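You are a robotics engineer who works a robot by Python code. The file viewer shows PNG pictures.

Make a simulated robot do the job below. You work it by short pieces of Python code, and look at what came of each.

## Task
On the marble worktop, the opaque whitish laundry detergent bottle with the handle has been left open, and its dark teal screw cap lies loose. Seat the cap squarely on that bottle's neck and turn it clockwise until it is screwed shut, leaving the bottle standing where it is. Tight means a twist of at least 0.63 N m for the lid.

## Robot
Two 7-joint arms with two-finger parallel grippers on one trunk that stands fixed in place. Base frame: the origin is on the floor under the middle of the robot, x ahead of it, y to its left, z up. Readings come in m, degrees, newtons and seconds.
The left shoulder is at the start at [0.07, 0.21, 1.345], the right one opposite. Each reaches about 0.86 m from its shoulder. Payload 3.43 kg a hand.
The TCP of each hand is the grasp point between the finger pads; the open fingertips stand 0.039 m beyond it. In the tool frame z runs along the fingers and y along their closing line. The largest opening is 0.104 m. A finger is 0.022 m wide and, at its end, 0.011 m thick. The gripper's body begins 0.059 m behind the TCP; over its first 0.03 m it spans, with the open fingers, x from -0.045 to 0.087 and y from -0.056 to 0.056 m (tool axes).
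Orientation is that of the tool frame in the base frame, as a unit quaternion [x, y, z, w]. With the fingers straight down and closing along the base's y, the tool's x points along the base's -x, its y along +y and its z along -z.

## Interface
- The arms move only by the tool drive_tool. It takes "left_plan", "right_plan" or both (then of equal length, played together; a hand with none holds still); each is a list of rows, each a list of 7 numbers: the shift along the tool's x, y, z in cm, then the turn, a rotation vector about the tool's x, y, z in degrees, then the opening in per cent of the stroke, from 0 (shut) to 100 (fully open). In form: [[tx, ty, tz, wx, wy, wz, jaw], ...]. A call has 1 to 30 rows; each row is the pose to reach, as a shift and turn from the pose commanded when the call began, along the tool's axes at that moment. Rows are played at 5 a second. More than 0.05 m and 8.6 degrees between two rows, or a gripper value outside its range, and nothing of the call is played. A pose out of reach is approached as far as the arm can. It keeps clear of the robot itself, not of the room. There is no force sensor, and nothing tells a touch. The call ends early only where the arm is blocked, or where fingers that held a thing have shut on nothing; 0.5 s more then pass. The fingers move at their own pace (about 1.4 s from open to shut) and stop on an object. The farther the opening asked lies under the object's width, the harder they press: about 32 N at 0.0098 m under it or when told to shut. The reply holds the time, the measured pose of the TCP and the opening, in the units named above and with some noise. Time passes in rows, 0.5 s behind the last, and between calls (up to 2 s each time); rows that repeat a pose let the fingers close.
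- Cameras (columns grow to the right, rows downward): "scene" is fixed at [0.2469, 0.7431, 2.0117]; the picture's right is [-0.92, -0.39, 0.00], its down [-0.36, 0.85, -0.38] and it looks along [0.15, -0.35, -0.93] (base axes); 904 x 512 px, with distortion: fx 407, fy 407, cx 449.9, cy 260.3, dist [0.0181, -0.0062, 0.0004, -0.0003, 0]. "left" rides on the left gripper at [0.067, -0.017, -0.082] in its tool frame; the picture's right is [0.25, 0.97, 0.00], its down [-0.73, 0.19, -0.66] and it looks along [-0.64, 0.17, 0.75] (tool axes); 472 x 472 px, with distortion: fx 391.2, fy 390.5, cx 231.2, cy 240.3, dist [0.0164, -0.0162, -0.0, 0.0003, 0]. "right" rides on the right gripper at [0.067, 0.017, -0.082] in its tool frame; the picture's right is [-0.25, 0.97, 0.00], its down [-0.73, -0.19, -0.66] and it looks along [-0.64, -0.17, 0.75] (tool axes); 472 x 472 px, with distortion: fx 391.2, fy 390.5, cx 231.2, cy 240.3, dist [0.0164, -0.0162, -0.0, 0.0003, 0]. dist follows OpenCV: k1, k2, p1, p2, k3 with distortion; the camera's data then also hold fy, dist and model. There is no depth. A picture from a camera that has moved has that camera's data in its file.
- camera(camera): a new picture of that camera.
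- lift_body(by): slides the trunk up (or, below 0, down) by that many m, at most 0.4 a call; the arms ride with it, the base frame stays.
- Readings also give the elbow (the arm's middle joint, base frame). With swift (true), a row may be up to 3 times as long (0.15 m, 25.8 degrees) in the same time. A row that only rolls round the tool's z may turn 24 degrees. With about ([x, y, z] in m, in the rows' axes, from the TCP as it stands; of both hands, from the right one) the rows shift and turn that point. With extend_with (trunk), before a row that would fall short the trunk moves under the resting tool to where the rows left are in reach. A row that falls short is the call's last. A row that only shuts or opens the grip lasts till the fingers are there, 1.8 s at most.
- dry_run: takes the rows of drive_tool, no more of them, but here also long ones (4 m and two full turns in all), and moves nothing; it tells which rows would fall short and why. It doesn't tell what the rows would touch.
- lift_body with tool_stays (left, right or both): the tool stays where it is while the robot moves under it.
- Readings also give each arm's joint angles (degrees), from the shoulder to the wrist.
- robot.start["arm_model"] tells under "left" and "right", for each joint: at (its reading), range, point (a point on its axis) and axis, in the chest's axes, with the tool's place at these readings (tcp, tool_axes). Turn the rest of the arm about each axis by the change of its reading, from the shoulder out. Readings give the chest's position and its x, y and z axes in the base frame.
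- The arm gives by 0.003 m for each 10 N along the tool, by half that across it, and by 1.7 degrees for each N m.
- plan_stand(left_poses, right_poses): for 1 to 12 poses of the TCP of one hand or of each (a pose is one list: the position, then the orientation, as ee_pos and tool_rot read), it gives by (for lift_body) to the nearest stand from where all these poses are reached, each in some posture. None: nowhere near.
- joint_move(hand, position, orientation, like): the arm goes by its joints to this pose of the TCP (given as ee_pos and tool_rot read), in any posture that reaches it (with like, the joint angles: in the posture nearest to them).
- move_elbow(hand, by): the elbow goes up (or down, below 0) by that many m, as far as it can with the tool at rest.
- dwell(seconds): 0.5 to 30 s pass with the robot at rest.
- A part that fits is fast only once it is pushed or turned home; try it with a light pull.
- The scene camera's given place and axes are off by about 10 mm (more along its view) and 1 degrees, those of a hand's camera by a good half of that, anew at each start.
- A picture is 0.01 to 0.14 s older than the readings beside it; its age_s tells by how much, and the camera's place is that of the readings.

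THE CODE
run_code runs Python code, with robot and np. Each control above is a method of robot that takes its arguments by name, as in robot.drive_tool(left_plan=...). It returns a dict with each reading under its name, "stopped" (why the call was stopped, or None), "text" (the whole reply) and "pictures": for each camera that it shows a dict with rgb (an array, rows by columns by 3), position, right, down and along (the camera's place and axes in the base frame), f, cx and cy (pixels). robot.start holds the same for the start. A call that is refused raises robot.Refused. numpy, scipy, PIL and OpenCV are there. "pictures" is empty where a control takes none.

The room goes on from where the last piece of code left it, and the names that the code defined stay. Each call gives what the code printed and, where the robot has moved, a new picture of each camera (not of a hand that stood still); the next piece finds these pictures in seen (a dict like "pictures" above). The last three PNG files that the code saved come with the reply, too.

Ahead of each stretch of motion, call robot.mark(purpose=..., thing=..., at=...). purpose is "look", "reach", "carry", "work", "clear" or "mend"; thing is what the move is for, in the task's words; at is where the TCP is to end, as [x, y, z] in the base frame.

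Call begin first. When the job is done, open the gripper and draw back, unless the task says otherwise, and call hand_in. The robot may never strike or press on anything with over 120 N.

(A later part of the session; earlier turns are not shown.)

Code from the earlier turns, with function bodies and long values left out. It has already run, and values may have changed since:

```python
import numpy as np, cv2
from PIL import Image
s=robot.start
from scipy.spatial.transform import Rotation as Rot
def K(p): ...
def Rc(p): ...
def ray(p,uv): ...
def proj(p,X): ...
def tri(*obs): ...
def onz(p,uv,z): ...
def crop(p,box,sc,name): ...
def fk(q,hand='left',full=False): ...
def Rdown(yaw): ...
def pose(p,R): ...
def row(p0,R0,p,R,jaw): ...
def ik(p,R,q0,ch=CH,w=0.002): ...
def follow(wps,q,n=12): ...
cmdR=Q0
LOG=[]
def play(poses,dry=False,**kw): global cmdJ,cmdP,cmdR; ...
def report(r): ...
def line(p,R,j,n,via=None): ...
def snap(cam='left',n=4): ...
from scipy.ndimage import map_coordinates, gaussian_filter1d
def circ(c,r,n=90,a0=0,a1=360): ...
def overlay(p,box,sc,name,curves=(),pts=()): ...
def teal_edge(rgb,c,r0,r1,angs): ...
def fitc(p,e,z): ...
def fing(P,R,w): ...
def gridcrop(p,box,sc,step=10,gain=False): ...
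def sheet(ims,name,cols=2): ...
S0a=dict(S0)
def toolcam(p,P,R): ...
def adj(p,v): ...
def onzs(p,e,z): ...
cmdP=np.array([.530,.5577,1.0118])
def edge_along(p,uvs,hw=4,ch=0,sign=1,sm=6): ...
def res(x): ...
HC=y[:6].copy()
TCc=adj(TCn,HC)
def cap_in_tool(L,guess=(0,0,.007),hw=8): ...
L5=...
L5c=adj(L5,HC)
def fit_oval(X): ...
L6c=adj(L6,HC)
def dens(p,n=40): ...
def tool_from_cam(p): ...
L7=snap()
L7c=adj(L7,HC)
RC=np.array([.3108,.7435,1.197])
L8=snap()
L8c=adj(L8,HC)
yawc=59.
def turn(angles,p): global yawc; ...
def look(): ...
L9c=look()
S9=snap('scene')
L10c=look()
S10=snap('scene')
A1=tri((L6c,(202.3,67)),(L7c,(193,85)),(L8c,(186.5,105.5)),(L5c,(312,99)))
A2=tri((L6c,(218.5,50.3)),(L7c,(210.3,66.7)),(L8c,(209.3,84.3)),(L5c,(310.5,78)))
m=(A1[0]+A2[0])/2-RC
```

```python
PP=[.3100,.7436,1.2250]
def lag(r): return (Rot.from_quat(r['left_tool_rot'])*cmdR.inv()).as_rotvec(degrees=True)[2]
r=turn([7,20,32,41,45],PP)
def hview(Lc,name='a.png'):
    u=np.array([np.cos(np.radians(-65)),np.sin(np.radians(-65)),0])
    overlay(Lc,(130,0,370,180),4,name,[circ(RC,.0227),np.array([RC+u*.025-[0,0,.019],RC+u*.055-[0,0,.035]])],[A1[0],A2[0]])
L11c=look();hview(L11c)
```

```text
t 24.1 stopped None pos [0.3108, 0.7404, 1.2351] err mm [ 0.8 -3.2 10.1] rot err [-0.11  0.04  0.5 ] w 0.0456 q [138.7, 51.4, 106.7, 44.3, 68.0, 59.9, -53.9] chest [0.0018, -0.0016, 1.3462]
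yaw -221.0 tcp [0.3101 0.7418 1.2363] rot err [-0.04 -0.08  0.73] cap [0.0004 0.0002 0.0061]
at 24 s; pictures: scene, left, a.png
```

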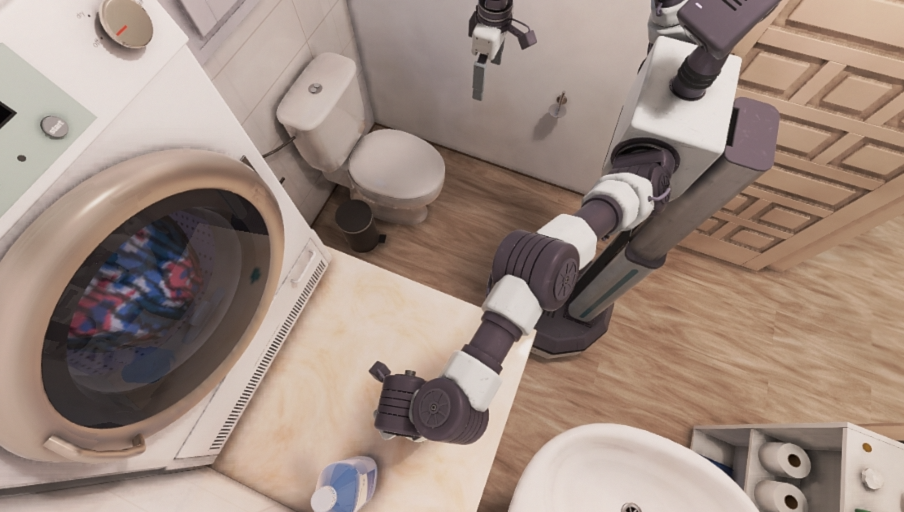

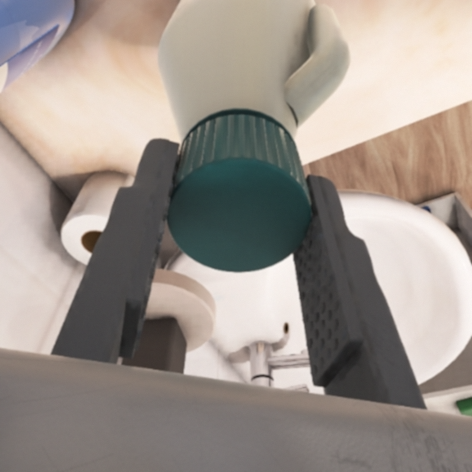

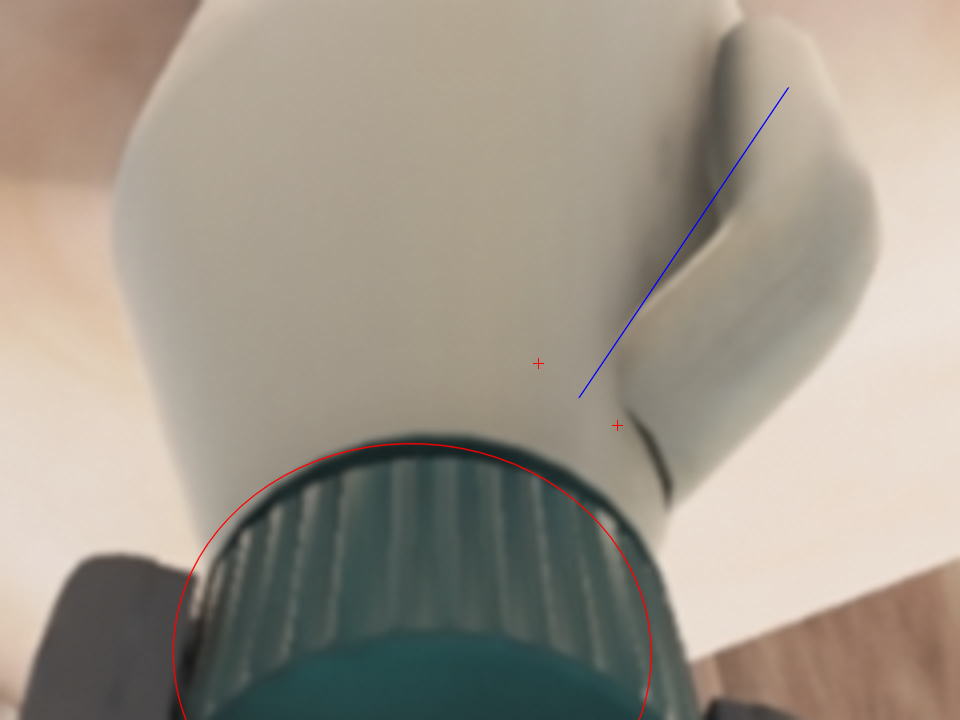

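```python
for P_,R_,J_,rr in LOG[-9:]:
    print(rr['t'],P_,rr['left_ee_pos'],'R',rr['right_ee_pos'],rr['right_tool_rot'],rr['right_joint angles'],rr['chest position'],rr['chest axes'])
print(r['text'])
def bottle_yaw(Lc,u1,u2):
    P,R=tool_from_cam(adj(Lc,np.r_[-Rot.from_rotvec(HC[3:]).inv().apply(HC[:3]),-HC[3:]]))
    m=(onz(Lc,u1,1.177)+onz(Lc,u2,1.177))/2-P
    return np.degrees(np.arctan2(m[1],m[0])),np.linalg.norm(m[:2])
print(bottle_yaw(L8c,(186.5,105.5),(209.3,84.3)),bottle_yaw(L10c,(294.5,118),(298,143)),bottle_yaw(L11c,(286,102),(297.5,126)))
def jac(q):
    p0,R0_=fk(q);J=np.zeros((6,7))
    for i in range(7):
        d=np.array(q,float);d[i]+=.01;p,R_=fk(d);J[:3,i]=(p-p0)/np.radians(.01);J[3:,i]=Rot.from_matrix(R_@R0_.T).as_rotvec()/np.radians(.01)
    return J
print(jac(r['left_joint angles']));print(jac(s['left_joint angles']))
S11=snap('scene');sheet([gridcrop(S10,(350,370,470,490),5),gridcrop(S11,(350,370,470,490),5)],'b.png')
```

```text
8.3 [0.5305 0.5505 0.9185] [0.5318, 0.551, 0.9202] R [0.4433, 0.0489, 1.3836] [0.0, 1.0, -0.001, -0.001] [153.9, -6.5, -126.6, 86.1, -46.0, 65.9, -171.7] [0.0055, 0.0037, 1.3444] [[1.0, 0.0, -0.0039], [0.0, 1.0, -0.0022], [0.0039, 0.0022, 1.0]]
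12.4 [0.328 0.68  1.3  ] [0.3286, 0.6797, 1.2983] R [0.4434, 0.0492, 1.3835] [0.0, 1.0, -0.001, -0.001] [153.7, -6.6, -126.8, 85.9, -46.0, 65.9, -171.9] [0.0045, 0.0037, 1.344] [[1.0, 0.0, -0.003], [0.0, 1.0, -0.0029], [0.003, 0.0029, 1.0]]
15.1 [0.311 0.741 1.293] [0.3124, 0.7407, 1.2948] R [0.4432, 0.0491, 1.3836] [0.0, 1.0, -0.001, -0.001] [153.7, -6.5, -126.8, 86.0, -46.0, 65.8, -171.8] [0.0043, 0.0039, 1.3445] [[1.0, 0.0, -0.0028], [0.0, 1.0, -0.0031], [0.0028, 0.0031, 1.0]]
16.4 [0.3092 0.743  1.264 ] [0.3105, 0.7433, 1.2639] R [0.4433, 0.0491, 1.3835] [0.0, 1.0, -0.001, -0.001] [153.7, -6.5, -126.8, 86.0, -46.0, 65.8, -171.8] [0.0044, 0.0039, 1.3445] [[1.0, 0.0, -0.0029], [0.0, 1.0, -0.0031], [0.0029, 0.0031, 1.0]]
17.2 [0.3092 0.7428 1.251 ] [0.3111, 0.7435, 1.2501] R [0.4434, 0.0491, 1.3835] [0.0, 1.0, -0.001, -0.001] [153.7, -6.5, -126.8, 86.0, -46.0, 65.8, -171.8] [0.0044, 0.0039, 1.3445] [[1.0, 0.0, -0.0029], [0.0, 1.0, -0.0031], [0.0029, 0.0031, 1.0]]
18.4 [0.3092 0.7428 1.236 ] [0.3107, 0.7423, 1.2381] R [0.4436, 0.0504, 1.3837] [0.0, 1.0, -0.001, -0.001] [153.7, -6.5, -126.8, 86.0, -46.0, 65.8, -171.8] [0.0035, 0.0031, 1.3455] [[1.0, 0.0, -0.0026], [0.0, 1.0, -0.0024], [0.0026, 0.0024, 1.0]]
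20.5 [0.3098 0.743  1.234 ] [0.3111, 0.7415, 1.2369] R [0.4436, 0.0502, 1.3836] [0.0, 1.0, -0.001, -0.001] [153.7, -6.6, -126.8, 85.9, -46.0, 65.9, -171.8] [0.0038, 0.0021, 1.3447] [[1.0, 0.0, -0.0025], [0.0, 1.0, -0.0017], [0.0025, 0.0017, 1.0]]
22.9 [0.3098 0.7433 1.2295] [0.3108, 0.7425, 1.2356] R [0.4425, 0.0482, 1.3837] [0.0, 1.0, -0.001, -0.001] [153.6, -6.8, -126.9, 85.7, -45.9, 66.0, -171.9] [0.0026, 0.0016, 1.3448] [[1.0, 0.0, -0.0015], [0.0, 1.0, -0.0011], [0.0015, 0.0011, 1.0]]
24.1 [0.31   0.7436 1.225 ] [0.3108, 0.7404, 1.2351] R [0.4428, 0.0467, 1.3827] [0.0, 1.0, 0.0, -0.001] [153.5, -7.0, -126.8, 85.5, -45.9, 65.9, -171.8] [0.0018, -0.0016, 1.3462] [[1.0, 0.0, -0.0012], [0.0, 1.0, 0.0008], [0.0012, -0.0008, 1.0]]
t: 24.1
left_ee_pos: [0.3108, 0.7404, 1.2351]
left_tool_rot: [0.938, -0.346, 0.0, 0.001]
left_gripper_width: 0.0456
left_joint angles: [138.7, 51.4, 106.7, 44.3, 68.0, 59.9, -53.9]
left_elbow: [0.2077, 0.5035, 1.4902]
right_ee_pos: [0.4428, 0.0467, 1.3827]
right_tool_rot: [0.0, 1.0, 0.0, -0.001]
right_gripper_width: 0.1037
right_joint angles: [153.5, -7.0, -126.8, 85.5, -45.9, 65.9, -171.8]
right_elbow: [0.2439, -0.1429, 1.6502]
left joints allow a turn about the tool's z of: [130.0, -310.0]
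trunk travel left (down, up): [-0.84, 0.1]
chest position: [0.0018, -0.0016, 1.3462]
chest axes: [[1.0, 0.0, -0.0012], [0.0, 1.0, 0.0008], [0.0012, -0.0008, 1.0]]
(np.float64(-66.91977227550818), np.float64(0.024550512597163003)) (np.float64(-58.47233680122685), np.float64(0.0245147265922863)) (np.float64(-85.02735306943369), np.float64(0.02507917147772012))
[[ 0.1092 -0.3499  0.3352 -0.1543  0.0408 -0.1941 -0.    ]
 [-0.0004  0.0758 -0.1572 -0.1728 -0.171  -0.0463  0.    ]
 [ 0.2393 -0.4005 -0.0315 -0.2239  0.0003 -0.0008 -0.    ]
 [ 0.     -0.7532 -0.4104 -0.8691 -0.4842 -0.232  -0.0042]
 [-1.     -0.001  -0.7808  0.1786 -0.1168  0.9727  0.0006]
 [-0.0016  0.6578 -0.4711  0.4612 -0.8671 -0.0015  1.    ]]
[[-0.0691 -0.121   0.2347 -0.1249  0.0559 -0.1889  0.    ]
 [-0.0004  0.1704 -0.1763 -0.1851 -0.1651 -0.0641  0.    ]
 [ 0.2353 -0.2317 -0.131  -0.2213 -0.0001 -0.0009  0.    ]
 [ 0.     -0.8867 -0.4619 -0.885  -0.4642 -0.3214 -0.004 ]
 [-1.     -0.0007  0.0433  0.0429 -0.1566  0.9469 -0.0024]
 [-0.0016  0.4623 -0.8859  0.4635 -0.8718  0.001   1.    ]]
at 24 s; pictures: b.png
```

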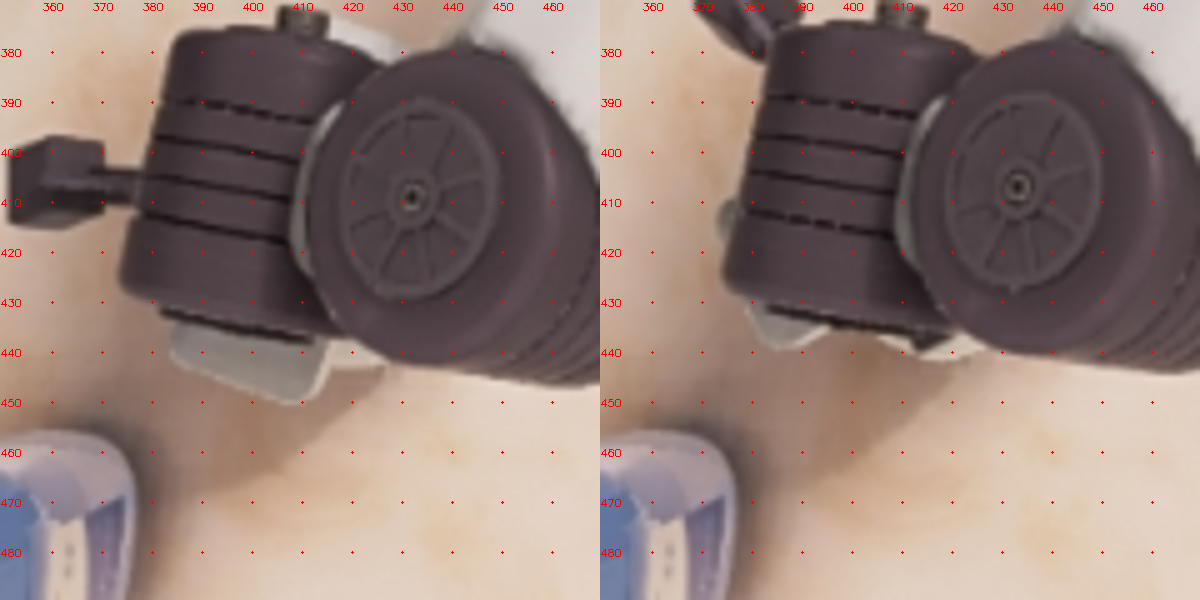

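```python
def give(rr,P_,R_):
    p,R=fk(rr['left_joint angles']);C=np.array(rr['chest axes']).T
    p=C@p+rr['chest position'];R=Rot.from_matrix(C@R);Rm=Rot.from_quat(rr['left_tool_rot'])
    print(rr['t'],'fk-cmd',((p-P_)*1000).round(1),(R*R_.inv()).as_rotvec(degrees=True).round(2),' meas-fk',((rr['left_ee_pos']-p)*1000).round(1),(Rm*R.inv()).as_rotvec(degrees=True).round(2))
for P_,R_,J_,rr in LOG: give(rr,P_,R_)
```

```text
4.5 fk-cmd [-6.  -3.5  3. ] [ 0.03 -0.2   0.15]  meas-fk [ 3.   2.6 -1.3] [-0.17  0.12 -0.05]
5.8 fk-cmd [-1.5 -3.7  0.2] [ 0.38  0.01 -0.1 ]  meas-fk [ 3.8  2.  -0.8] [-0.19  0.29 -0.03]
7.0 fk-cmd [-1.8  0.   3.1] [ 0.46 -0.26 -0.27]  meas-fk [ 3.   0.5 -1.7] [-0.15  0.07  0.14]
8.3 fk-cmd [-1.8  0.2  3.4] [ 0.35 -0.2  -0.16]  meas-fk [ 3.1  0.3 -1.7] [-0.13  0.15  0.03]
12.4 fk-cmd [-2.4 -1.8  0.7] [ 0.22 -0.15  0.02]  meas-fk [ 3.   1.5 -2.4] [0.01 0.03 0.03]
15.1 fk-cmd [-2.2 -2.7  2.7] [ 0.13 -0.12 -0.25]  meas-fk [ 3.6  2.4 -0.9] [ 0.03  0.07 -0.16]
16.4 fk-cmd [-1.7 -2.1  1.2] [-0.01 -0.03  0.19]  meas-fk [ 3.   2.4 -1.3] [ 0.05  0.19 -0.11]
17.2 fk-cmd [-1.2 -2.   1.3] [0.03 0.   0.13]  meas-fk [ 3.1  2.7 -2.2] [ 0.01  0.15 -0.06]
18.4 fk-cmd [-2.7 -2.4  5.1] [0.26 0.09 0.14]  meas-fk [ 4.2  1.9 -3. ] [-0.01  0.18 -0.06]
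20.5 fk-cmd [-2.4 -3.5  5.1] [ 0.14 -0.34 -0.09]  meas-fk [ 3.7  2.  -2.2] [0.   0.13 0.  ]
22.9 fk-cmd [-2.9 -2.9  8.8] [ 0.19 -0.03 -0.26]  meas-fk [ 3.9  2.1 -2.7] [-0.08  0.15  0.16]
24.1 fk-cmd [-3.  -5.6 13.8] [ 0.01 -0.17  0.51]  meas-fk [ 3.8  2.4 -3.7] [-0.12  0.21 -0.01]
at 24 s; pictures: none, as the robot has not moved
```

```python
PU=np.array([.3098,.7418,1.2375])
pl=[(np.array([.3099,.7428,1.231]),Rdown(yawc+.5),0),(PU,Rdown(yawc+1),0)]+[(PU,Rdown(yawc+a),0) for a in(6,15,24,28)]
robot.mark(purpose='mend',thing='laundry detergent bottle',at=[float(v) for v in PU])
r=play(pl);yawc+=28
print(r['right_ee_pos'],r['chest axes'])
L12c=look();hview(L12c)
```

```text
t 25.9 stopped None pos [0.3101, 0.744, 1.2346] err mm [ 0.3  2.2 -2.9] rot err [-0.13 -0.1  -0.33] w 0.0456 q [141.4, 47.8, 106.9, 52.3, 58.5, 59.6, -36.0] chest [0.0051, 0.0054, 1.3454]
[0.4438, 0.0493, 1.3821] [[1.0, 0.0, -0.0036], [0.0, 1.0, -0.0039], [0.0036, 0.0039, 1.0]]
yaw -193.0 tcp [0.311  0.7447 1.2363] rot err [ 0.02  0.   -0.06] cap [0.0002 0.0002 0.0062]
at 26 s; pictures: scene, left, a.png
```

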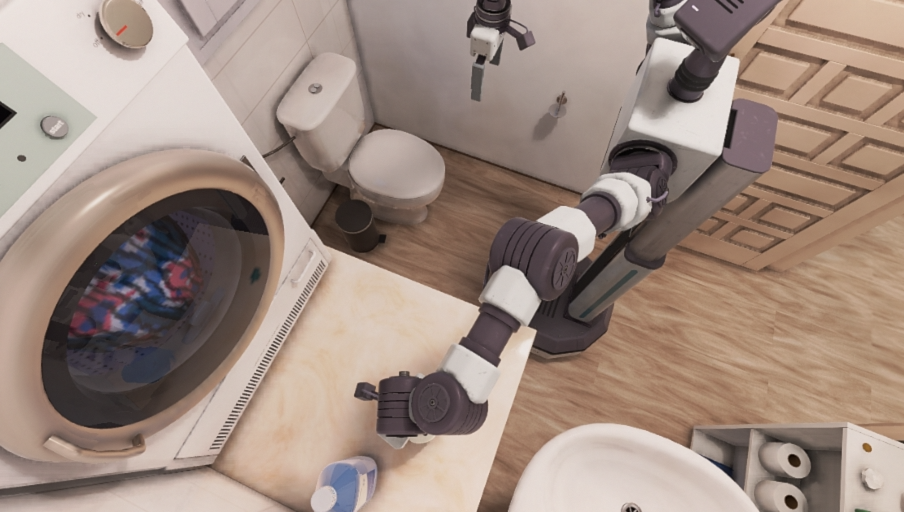

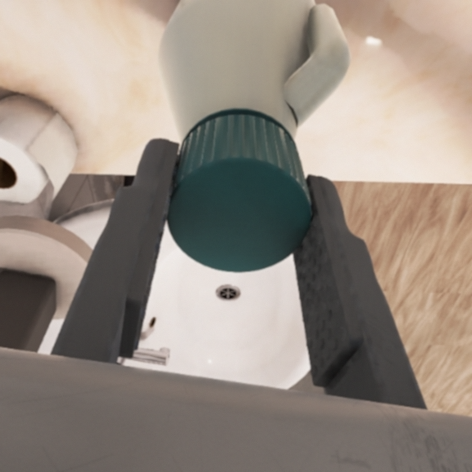

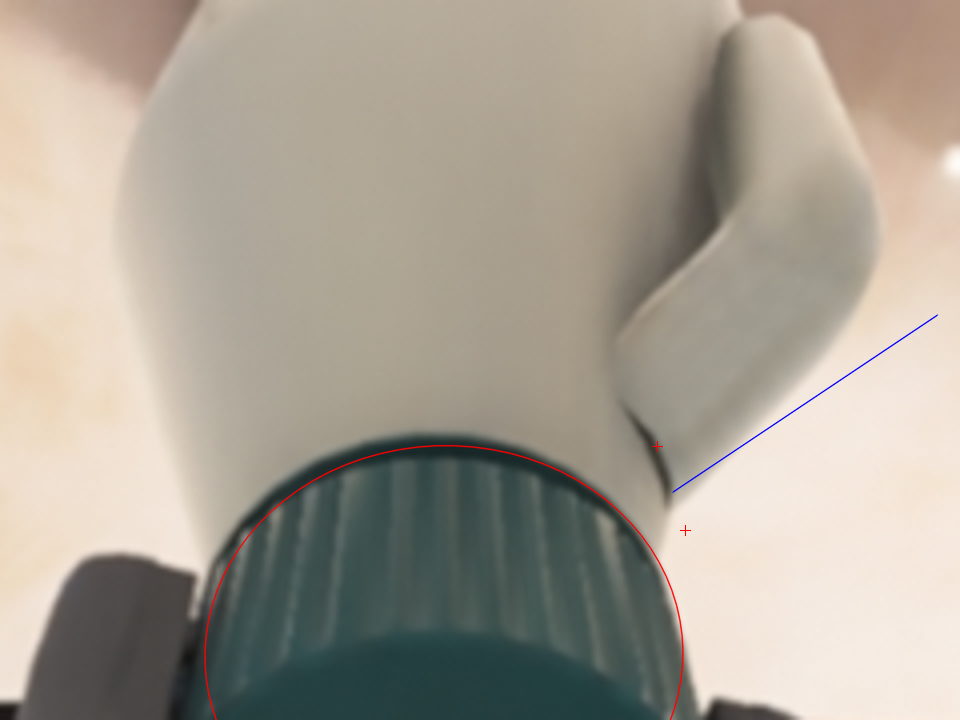

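```python
PP=np.array([.3108,.7455,1.2155])
pl=line(PP,Rdown(yawc),0,5)+[(PP,Rdown(yawc-a),0) for a in(1,4,7)]
robot.mark(purpose='work',thing='dark teal screw cap',at=[float(v) for v in PP])
r=play(pl);yawc-=7
print(r['right_ee_pos'],r['chest axes'])
L13c=look();hview(L13c)
sheet([gridcrop(L12c,(140,0,360,280),3),gridcrop(L13c,(140,0,360,280),3)],'b.png')
```

```text
t 27.9 stopped None pos [0.3154, 0.7404, 1.2355] err mm [ 4.6 -5.1 20. ] rot err [ 0.62 -0.46 -0.04] w 0.0456 q [139.9, 49.6, 108.2, 48.8, 60.3, 59.9, -40.2] chest [0.0006, -0.0019, 1.3459]
[0.4419, 0.0456, 1.3836] [[1.0, -0.0003, -0.0009], [0.0003, 1.0, 0.0021], [0.0009, -0.0021, 1.0]]
yaw -200.0 tcp [0.3133 0.7413 1.2347] rot err [ 0.59 -0.51  0.06] cap [0.0004 0.0002 0.006 ]
at 28 s; pictures: scene, right, left, a.png, b.png
```

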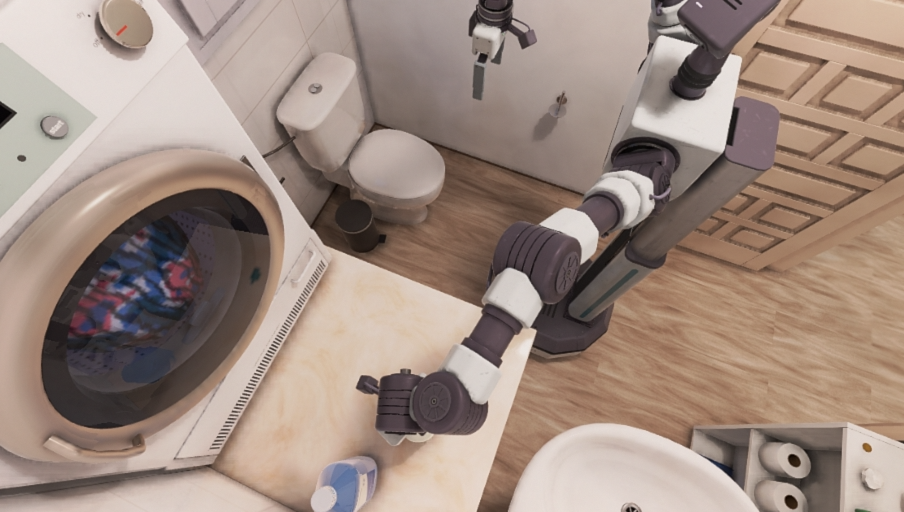

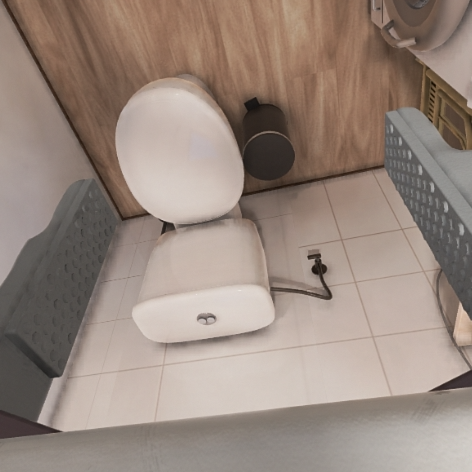

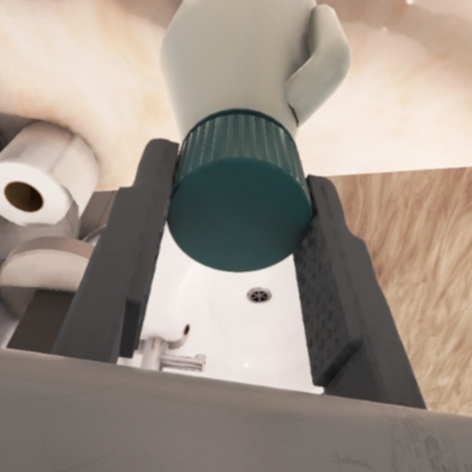

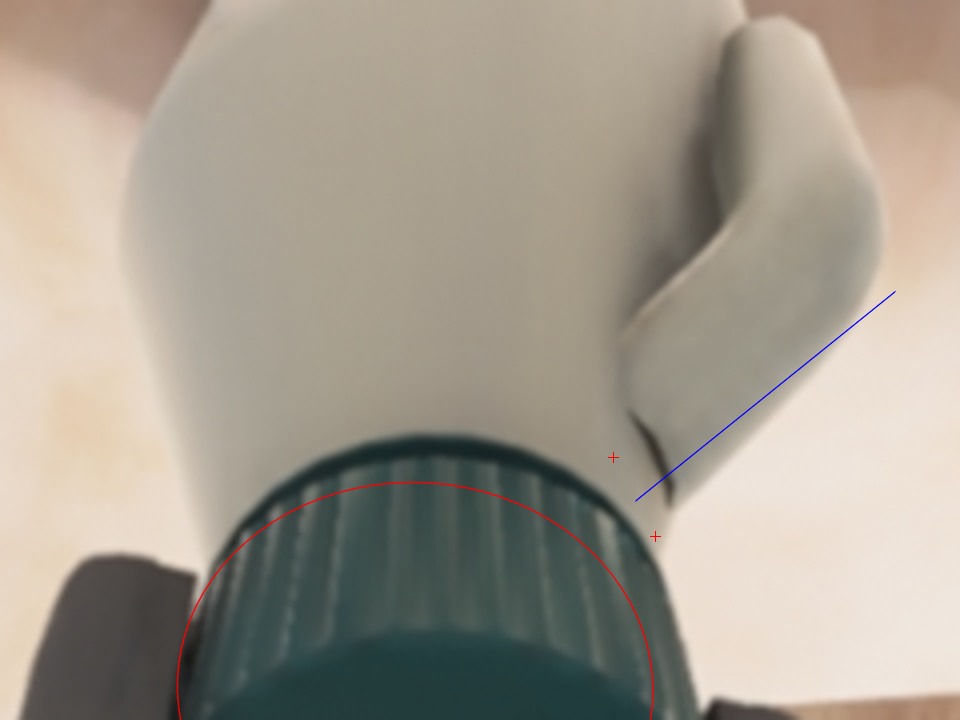

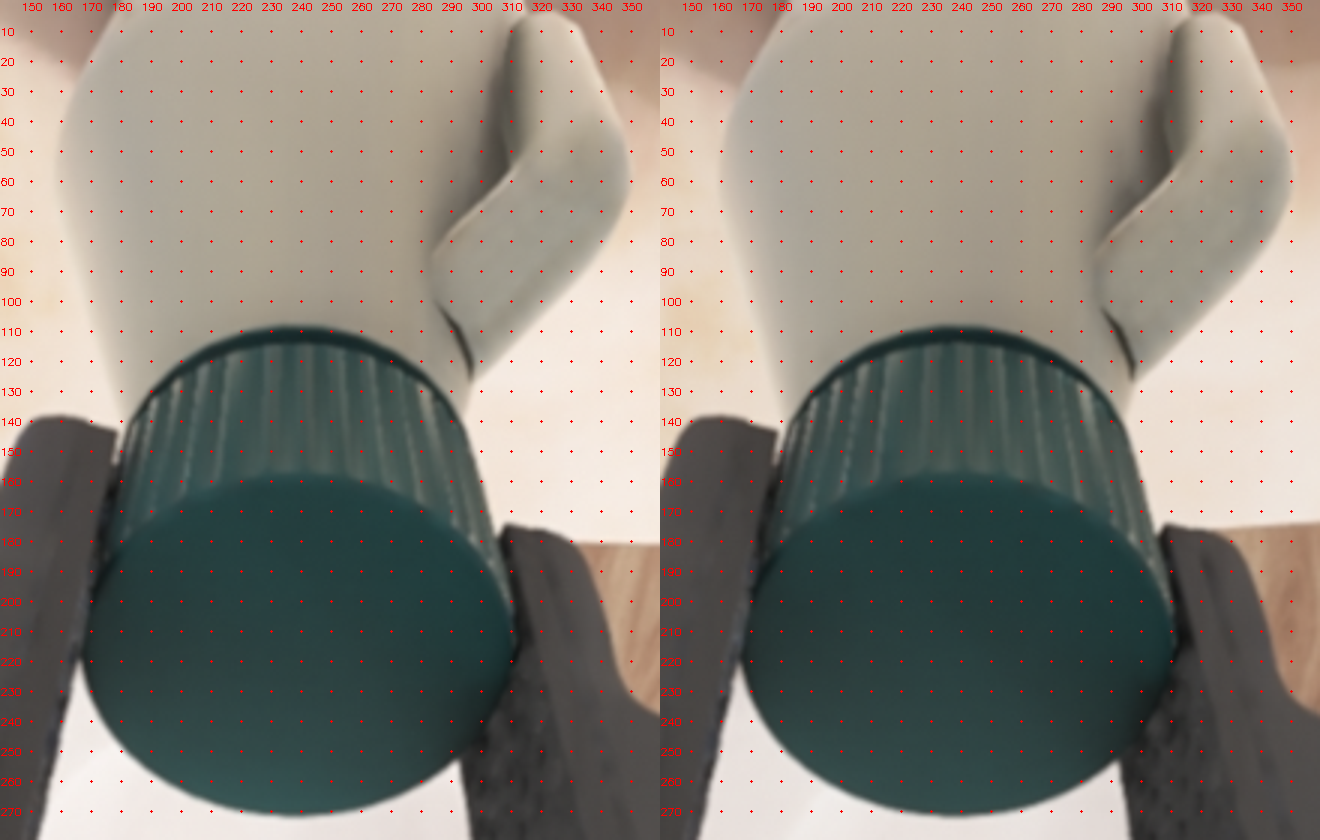

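```python
PP=np.array([.3160,.7492,1.2150])
pl=line(PP,Rdown(yawc),0,2)+[(PP,Rdown(yawc-a),0) for a in(1,4,7,10)]
robot.mark(purpose='work',thing='dark teal screw cap',at=[float(v) for v in PP])
r=play(pl);yawc-=10
print(r['right_ee_pos'],r['chest axes'])
L14c=look()
sheet([gridcrop(L12c,(140,0,360,280),3),gridcrop(L14c,(140,0,360,280),3)],'b.png')
```

```text
t 29.3 stopped None pos [0.3188, 0.7433, 1.2355] err mm [ 2.8 -5.9 20.5] rot err [ 0.27 -0.31  0.68] w 0.0456 q [139.2, 52.1, 110.9, 43.6, 62.4, 62.9, -45.9] chest [0.0004, -0.0023, 1.3459]
[0.4433, 0.0448, 1.3829] [[1.0, -0.0003, -0.0007], [0.0003, 1.0, 0.0025], [0.0007, -0.0025, 1.0]]
yaw -210.0 tcp [0.3191 0.7449 1.2356] rot err [ 0.3  -0.27  0.64] cap [0.0006 0.0001 0.0058]
at 29 s; pictures: scene, left, b.png
```

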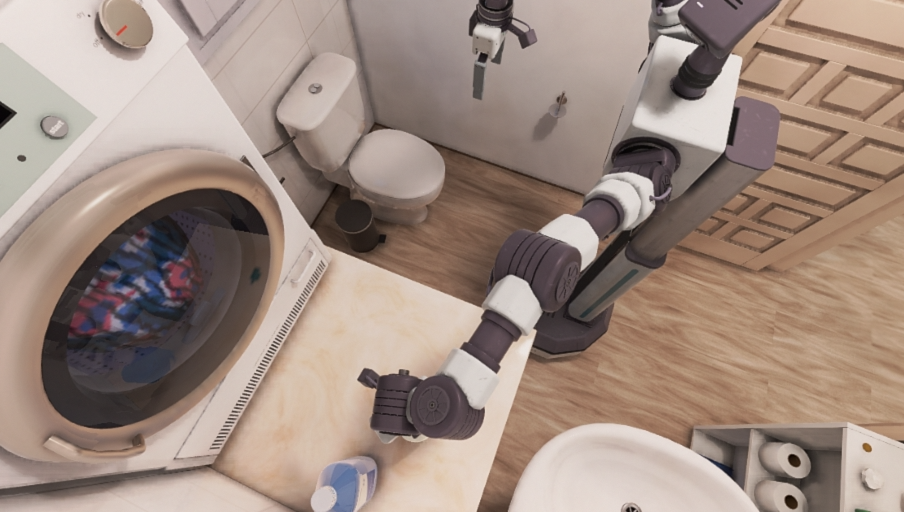

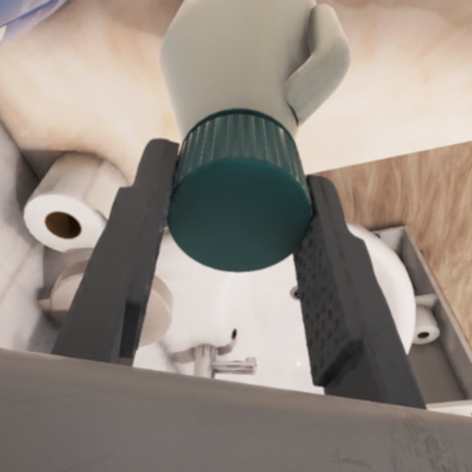

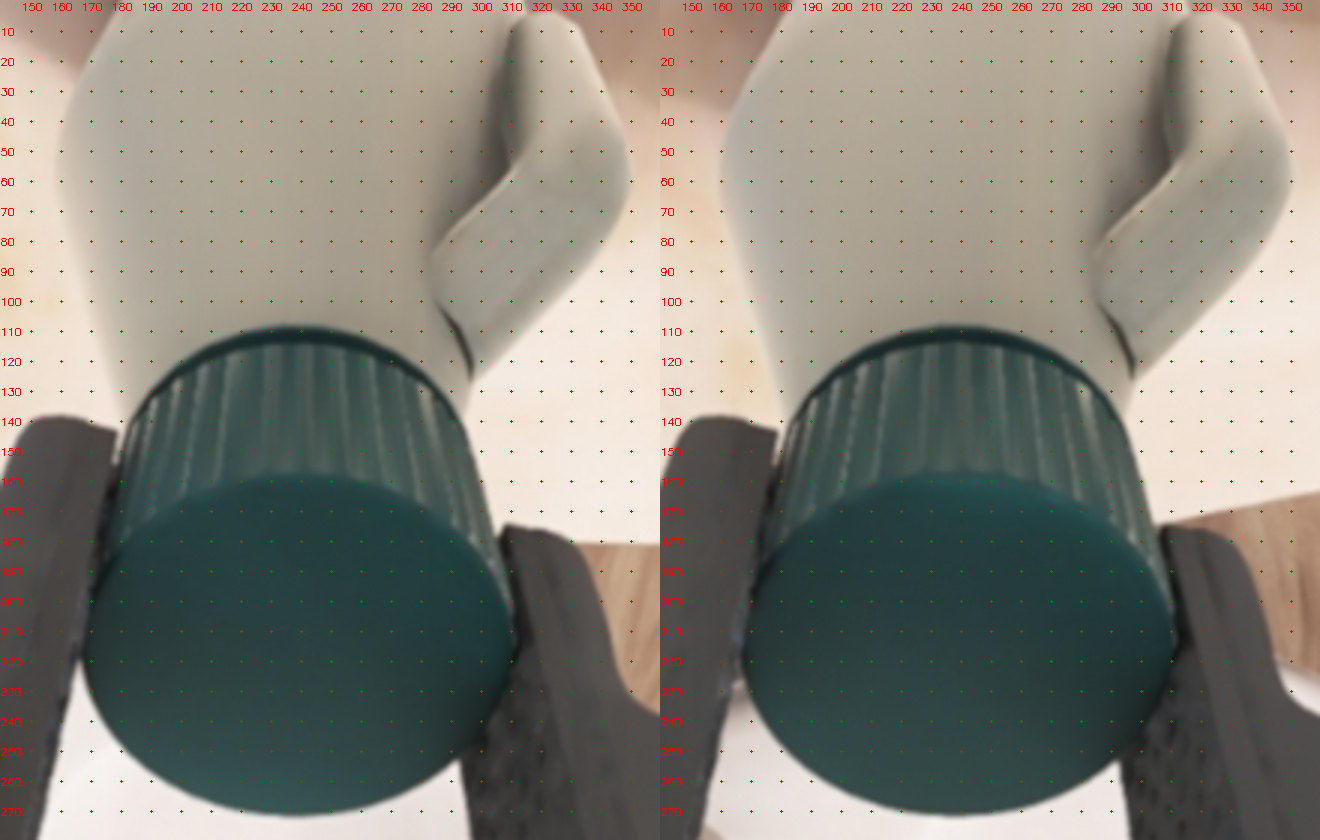

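```python
PP=np.array([.3166,.7517,1.2075])
pl=line(PP,Rdown(yawc),0,3)+[(PP,Rdown(yawc-a),0) for a in(1,4,7,10)]
robot.mark(purpose='work',thing='dark teal screw cap',at=[float(v) for v in PP])
r=play(pl);yawc-=10
print(r['right_ee_pos'],r['chest axes']);give(r,cmdP,cmdR)
L15c=look()
sheet([gridcrop(L12c,(140,0,360,280),3),gridcrop(L15c,(140,0,360,280),3)],'b.png')
```

```text
t 31.1 stopped None pos [0.3214, 0.7417, 1.2344] err mm [  4.8 -10.   26.9] rot err [ 0.49 -0.67  0.74] w 0.0456 q [138.1, 53.6, 111.6, 40.3, 65.3, 63.2, -52.5] chest [0.0014, -0.0057, 1.3465]
[0.4406, 0.0414, 1.3834] [[1.0, -0.0004, -0.0001], [0.0004, 1.0, 0.0049], [0.0001, -0.0049, 1.0]]
31.1 fk-cmd [  1.6 -10.6  31.2] [ 0.61 -0.82  0.77]  meas-fk [ 3.2  0.6 -4.3] [-0.12  0.15 -0.03]
yaw -220.0 tcp [0.3207 0.7422 1.2351] rot err [ 0.55 -0.71  0.91] cap [0.0011 0.     0.0053]
at 31 s; pictures: scene, right, left, b.png
```

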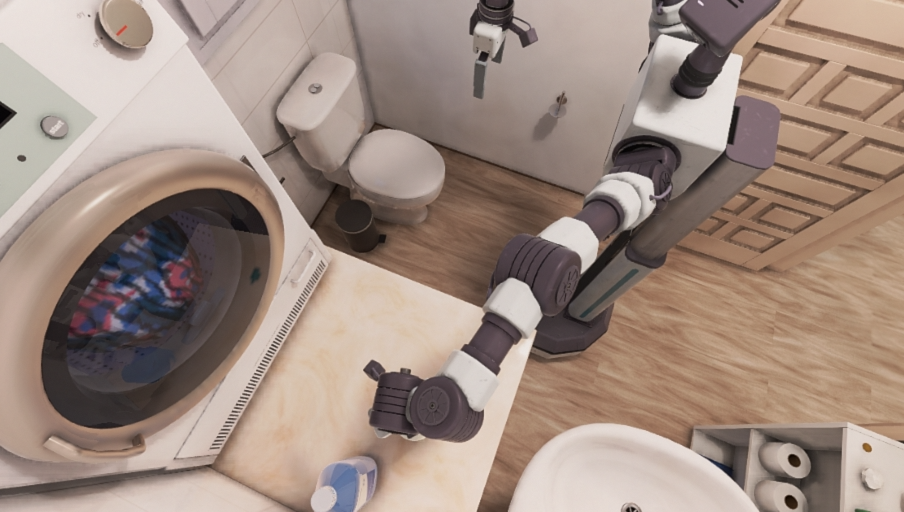

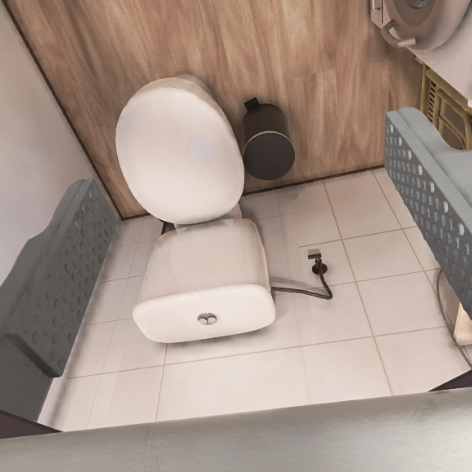

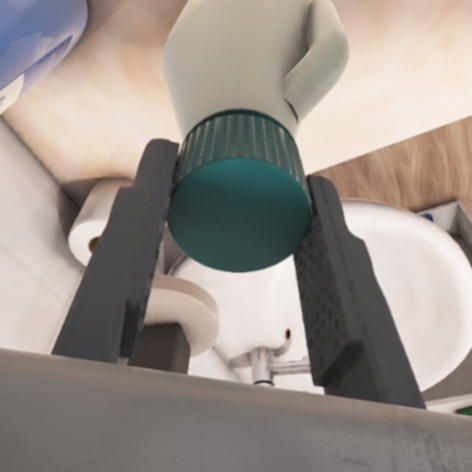

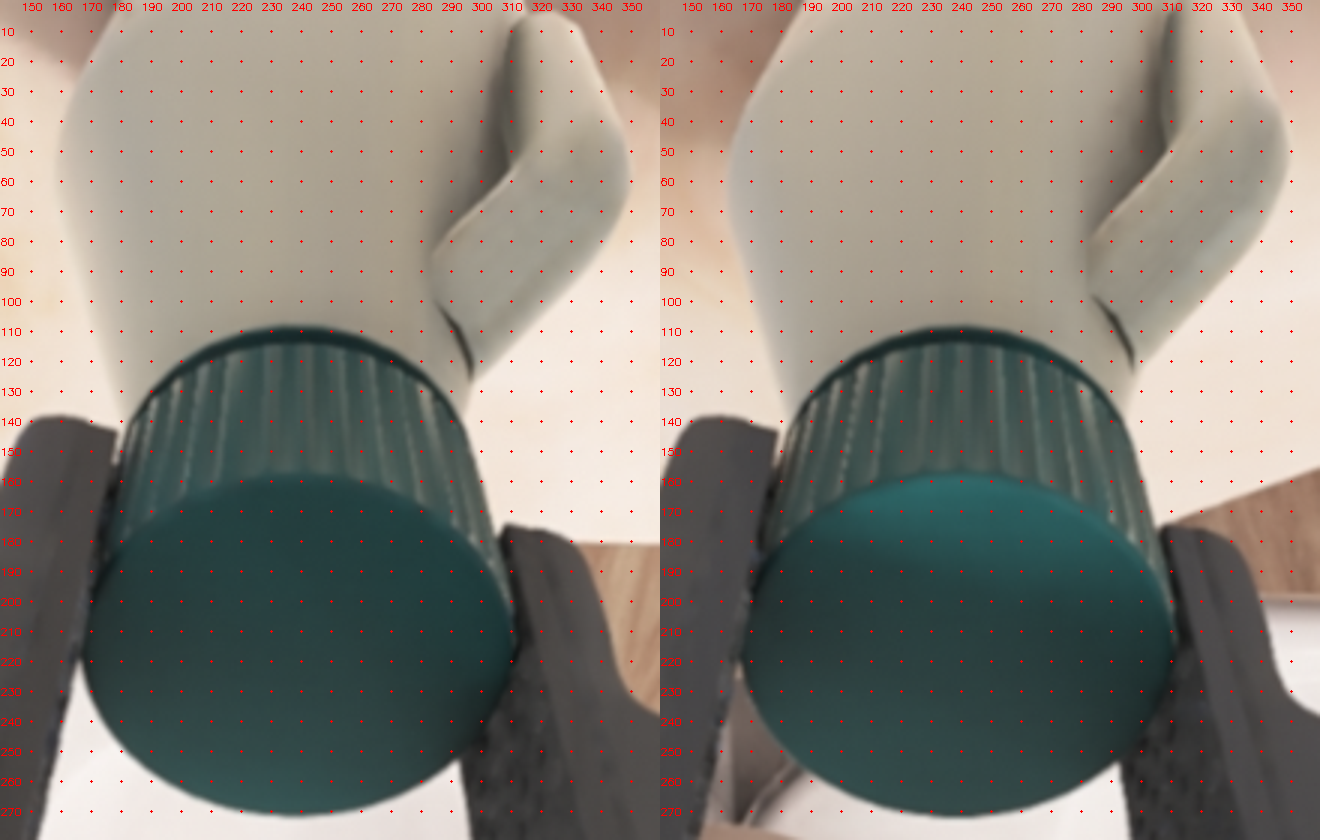

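```python
PP=np.array([.3159,.7550,1.2027])
pl=line(PP,Rdown(yawc),0,2)+[(PP,Rdown(yawc-a),0) for a in(3,8,12)]
robot.mark(purpose='work',thing='dark teal screw cap',at=[float(v) for v in PP])
r=play(pl);yawc-=12
print(r['right_ee_pos'],r['right_tool_rot'],r['chest axes']);give(r,cmdP,cmdR)
L16c=look()
sheet([gridcrop(L15c,(140,0,360,280),3),gridcrop(L16c,(140,0,360,280),3)],'b.png')
sheet([gridcrop(L,(265,75,315,135),7) for L in(L11c,L14c,L15c,L16c)],'a.png',4)
```

```text
t 32.4 stopped stopped in row 5 (left hand): the arm was blocked; the commanded pose is now the measured one pos [0.3244, 0.7516, 1.2355] err mm [ 8.5 -3.4 32.8] rot err [-0.62  0.05  6.2 ] w 0.0456 q [139.6, 55.1, 114.7, 37.2, 65.2, 68.4, -57.6] chest [0.0045, 0.0057, 1.3442]
[0.4452, 0.052, 1.3834] [0.001, 1.0, -0.002, -0.002] [[1.0, 0.0003, -0.0033], [-0.0004, 1.0, -0.0033], [0.0033, 0.0033, 1.0]]
32.4 fk-cmd [ 5.5 -3.6 35.1] [-0.5  -0.24  6.29]  meas-fk [ 3.   0.2 -2.3] [-0.13  0.28 -0.09]
yaw -232.0 tcp [0.3225 0.7497 1.2343] rot err [ 0.04 -0.44  6.42] cap [0.0012 0.     0.0046]
at 33 s; pictures: scene, right, left, b.png, a.png
```

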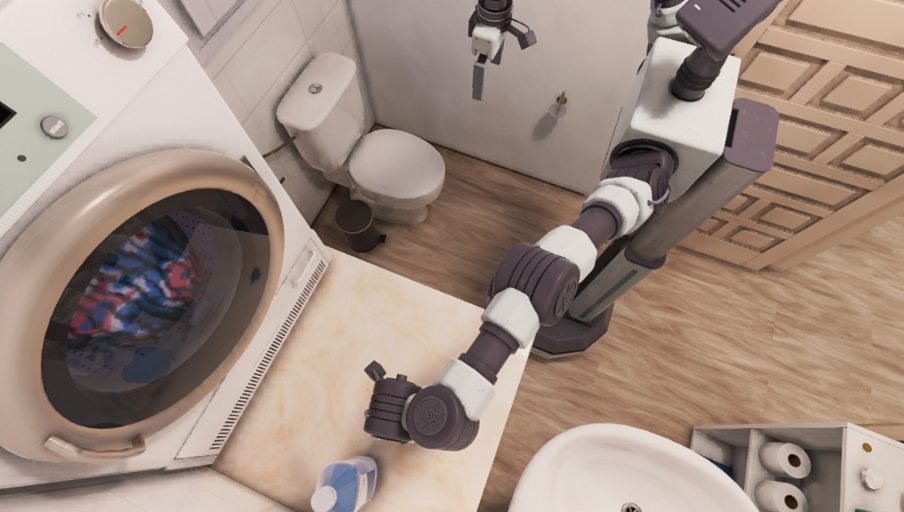

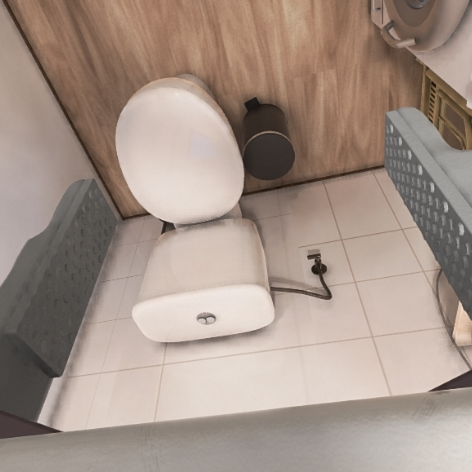

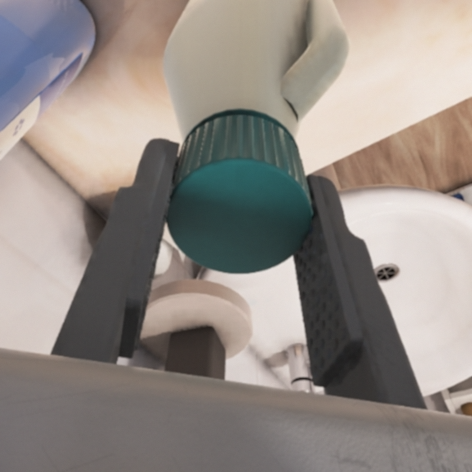

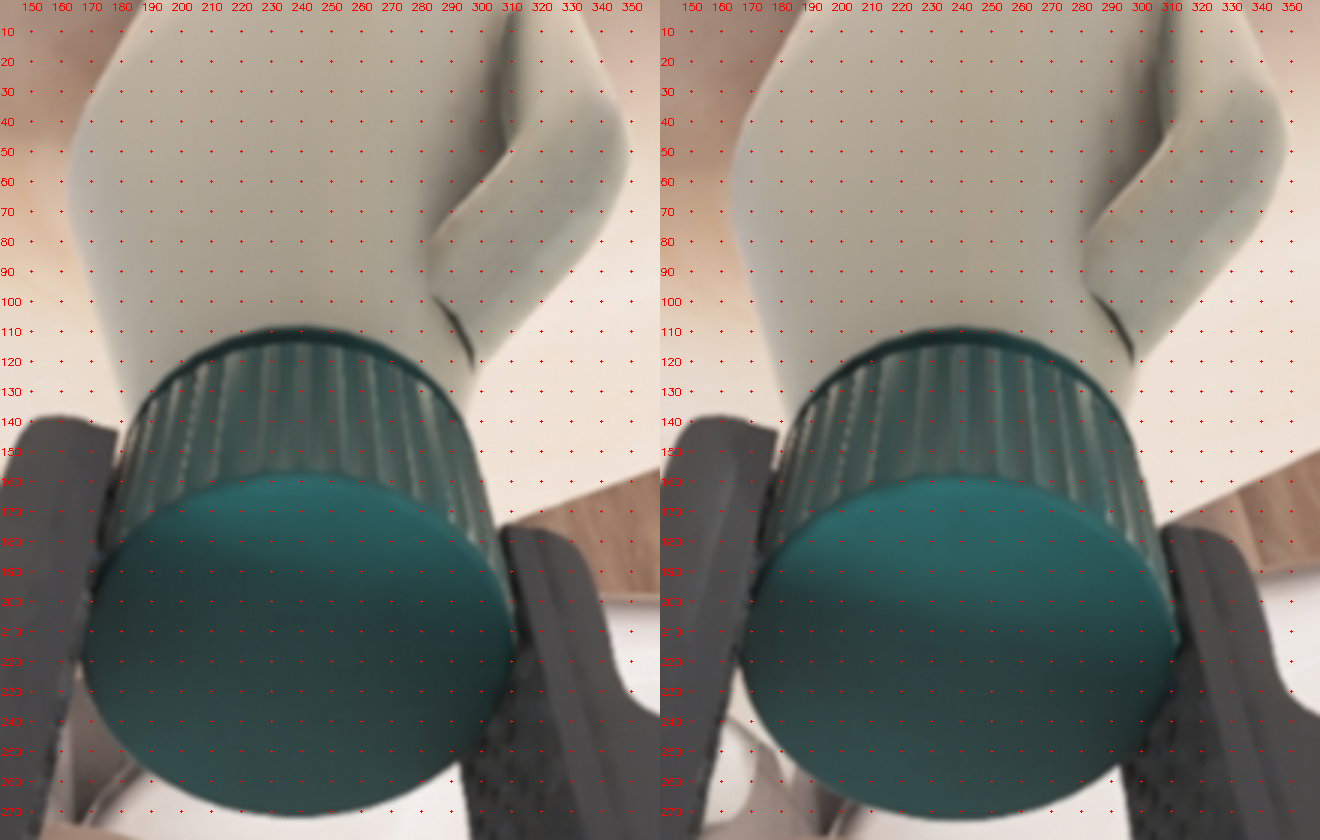

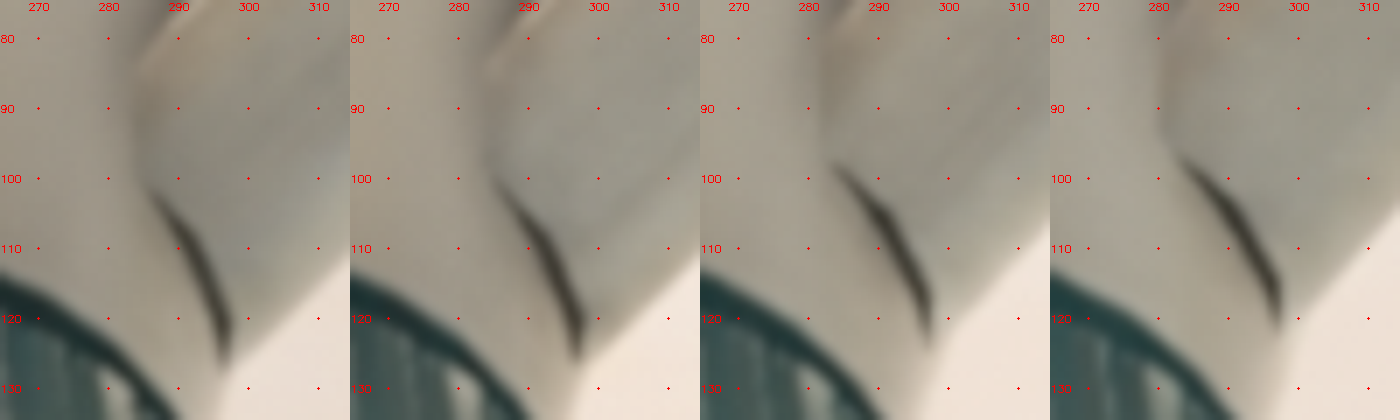

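```python
Ls={'L8':L8c,'L9':L9c,'L10':L10c,'L11':L11c,'L12':L12c,'L13':L13c,'L14':L14c,'L15':L15c,'L16':L16c}
def samp(L,X):
    uv=proj(TCc,X.reshape(-1,3));return np.stack([map_coordinates(L['rgb'][...,c].astype(float),[uv[:,1],uv[:,0]],order=3) for c in range(3)],-1).reshape(X.shape[:-1]+(3,))
ang=np.arange(-75,47,.125);zz=np.arange(.002,.042,.0004)
A_,Z_=np.meshgrid(np.radians(ang),zz);Xs=np.stack([.0003+.023*np.cos(A_),.0002+.023*np.sin(A_),Z_],-1)
un={k:samp(L,Xs) for k,L in Ls.items()}
Image.fromarray(np.clip(np.vstack(list(un.values()))*2,0,255).astype(np.uint8)).save('a.png')
def prof(k):
    v=un[k][(zz>.011)&(zz<.029)].mean((0,2));v=np.log(v);return gaussian_filter1d(v,2)-gaussian_filter1d(v,24)
def shift(a,b,m):
    ss=np.arange(-24,24.1,.25);i=np.arange(len(a))
    cs=[np.corrcoef(a[m],np.interp(i+s_,i,b)[m])[0,1] for s_ in ss];return round(ss[np.argmax(cs)]*.125,2),round(max(cs),2)
ks=list(Ls)
for a_,b_ in list(zip(ks[:-1],ks[1:]))+[('L11','L15'),('L11','L16')]:
    print(a_,b_,[shift(prof(a_),prof(b_),(ang>lo)&(ang<hi)) for lo,hi in((-65,-30),(-30,5),(5,40))])
def edge_v(L,u0,u1,v0,v1,ch=0):
    v=L['rgb'][v0:v1,u0:u1,ch].astype(float).mean(1);d=np.abs(np.diff(v));k=np.argmax(d);i=np.arange(max(k-2,0),min(k+3,len(d)));return round(v0+.5+(d[i]*i).sum()/d[i].sum(),2)
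for k,L in Ls.items():
    print(k,'far top',edge_v(L,232,246,265,279),'ring',edge_v(L,232,246,102,113),'rim',edge_v(L,232,246,111,119,1),'finger',edge_v(L,156,164,132,145),edge_v(L,314,320,169,182))
for P_,R_,J_,rr in LOG[-7:]: give(rr,P_,R_);print('    ',rr['right_tool_rot'])
```

```text
L8 L9 [(np.float64(-0.06), np.float64(0.99)), (np.float64(-0.41), np.float64(0.87)), (np.float64(-0.22), np.float64(0.99))]
L9 L10 [(np.float64(0.22), np.float64(0.99)), (np.float64(0.34), np.float64(0.93)), (np.float64(0.22), np.float64(0.98))]
L10 L11 [(np.float64(-0.16), np.float64(0.99)), (np.float64(-0.12), np.float64(0.97)), (np.float64(0.03), np.float64(0.99))]
L11 L12 [(np.float64(-0.12), np.float64(1.0)), (np.float64(-0.12), np.float64(0.97)), (np.float64(-0.25), np.float64(0.99))]
L12 L13 [(np.float64(-0.22), np.float64(1.0)), (np.float64(-0.16), np.float64(0.99)), (np.float64(-0.16), np.float64(1.0))]
L13 L14 [(np.float64(-0.28), np.float64(1.0)), (np.float64(-0.28), np.float64(0.98)), (np.float64(-0.12), np.float64(1.0))]
L14 L15 [(np.float64(-0.22), np.float64(1.0)), (np.float64(-0.12), np.float64(0.97)), (np.float64(-0.03), np.float64(0.99))]
L15 L16 [(np.float64(-0.78), np.float64(1.0)), (np.float64(-0.81), np.float64(0.98)), (np.float64(-0.81), np.float64(1.0))]
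L11 L15 [(np.float64(-0.84), np.float64(1.0)), (np.float64(-0.78), np.float64(0.97)), (np.float64(-0.56), np.float64(0.99))]
L11 L16 [(np.float64(-1.62), np.float64(0.99)), (np.float64(-1.56), np.float64(0.97)), (np.float64(-1.41), np.float64(0.98))]
L8 far top 271.76 ring 105.17 rim 114.26 finger 137.79 175.37
L9 far top 271.7 ring 106.8 rim 114.35 finger 137.94 175.46
L10 far top 271.63 ring 108.15 rim 114.25 finger 138.15 175.54
L11 far top 271.59 ring 108.41 rim 114.13 finger 138.17 175.37
L12 far top 271.6 ring 108.34 rim 114.21 finger 138.13 175.55
L13 far top 271.64 ring 108.35 rim 113.85 finger 138.18 175.54
L14 far top 271.52 ring 108.29 rim 113.78 finger 138.17 175.22
L15 far top 272.05 ring 108.47 rim 113.8 finger 138.18 170.97
L16 far top 273.1 ring 108.77 rim 114.45 finger 138.13 170.29
22.9 fk-cmd [-2.9 -2.9  8.8] [ 0.19 -0.03 -0.26]  meas-fk [ 3.9  2.1 -2.7] [-0.08  0.15  0.16]
     [0.0, 1.0, -0.001, -0.001]
24.1 fk-cmd [-3.  -5.6 13.8] [ 0.01 -0.17  0.51]  meas-fk [ 3.8  2.4 -3.7] [-0.12  0.21 -0.01]
     [0.0, 1.0, 0.0, -0.001]
25.9 fk-cmd [-2.1 -0.1  0.9] [ 0.06 -0.18 -0.2 ]  meas-fk [ 2.4  2.3 -3.8] [-0.18  0.08 -0.12]
     [0.0, 1.0, -0.002, -0.001]
27.9 fk-cmd [-1.7 -6.  22.9] [ 0.59 -0.57 -0.01]  meas-fk [ 6.3  0.9 -2.9] [ 0.03  0.11 -0.03]
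     [0.0, 1.0, 0.001, -0.001]
29.3 fk-cmd [-1.3 -6.9 23. ] [ 0.29 -0.55  0.62]  meas-fk [ 4.1  1.  -2.5] [-0.02  0.24  0.06]
     [0.0, 1.0, 0.001, -0.001]
31.1 fk-cmd [  1.6 -10.6  31.2] [ 0.61 -0.82  0.77]  meas-fk [ 3.2  0.6 -4.3] [-0.12  0.15 -0.03]
     [0.0, 1.0, 0.002, 0.0]
32.4 fk-cmd [ 5.5 -3.6 35.1] [-0.5  -0.24  6.29]  meas-fk [ 3.   0.2 -2.3] [-0.13  0.28 -0.09]
     [0.001, 1.0, -0.002, -0.002]
at 33 s; pictures: a.png
```

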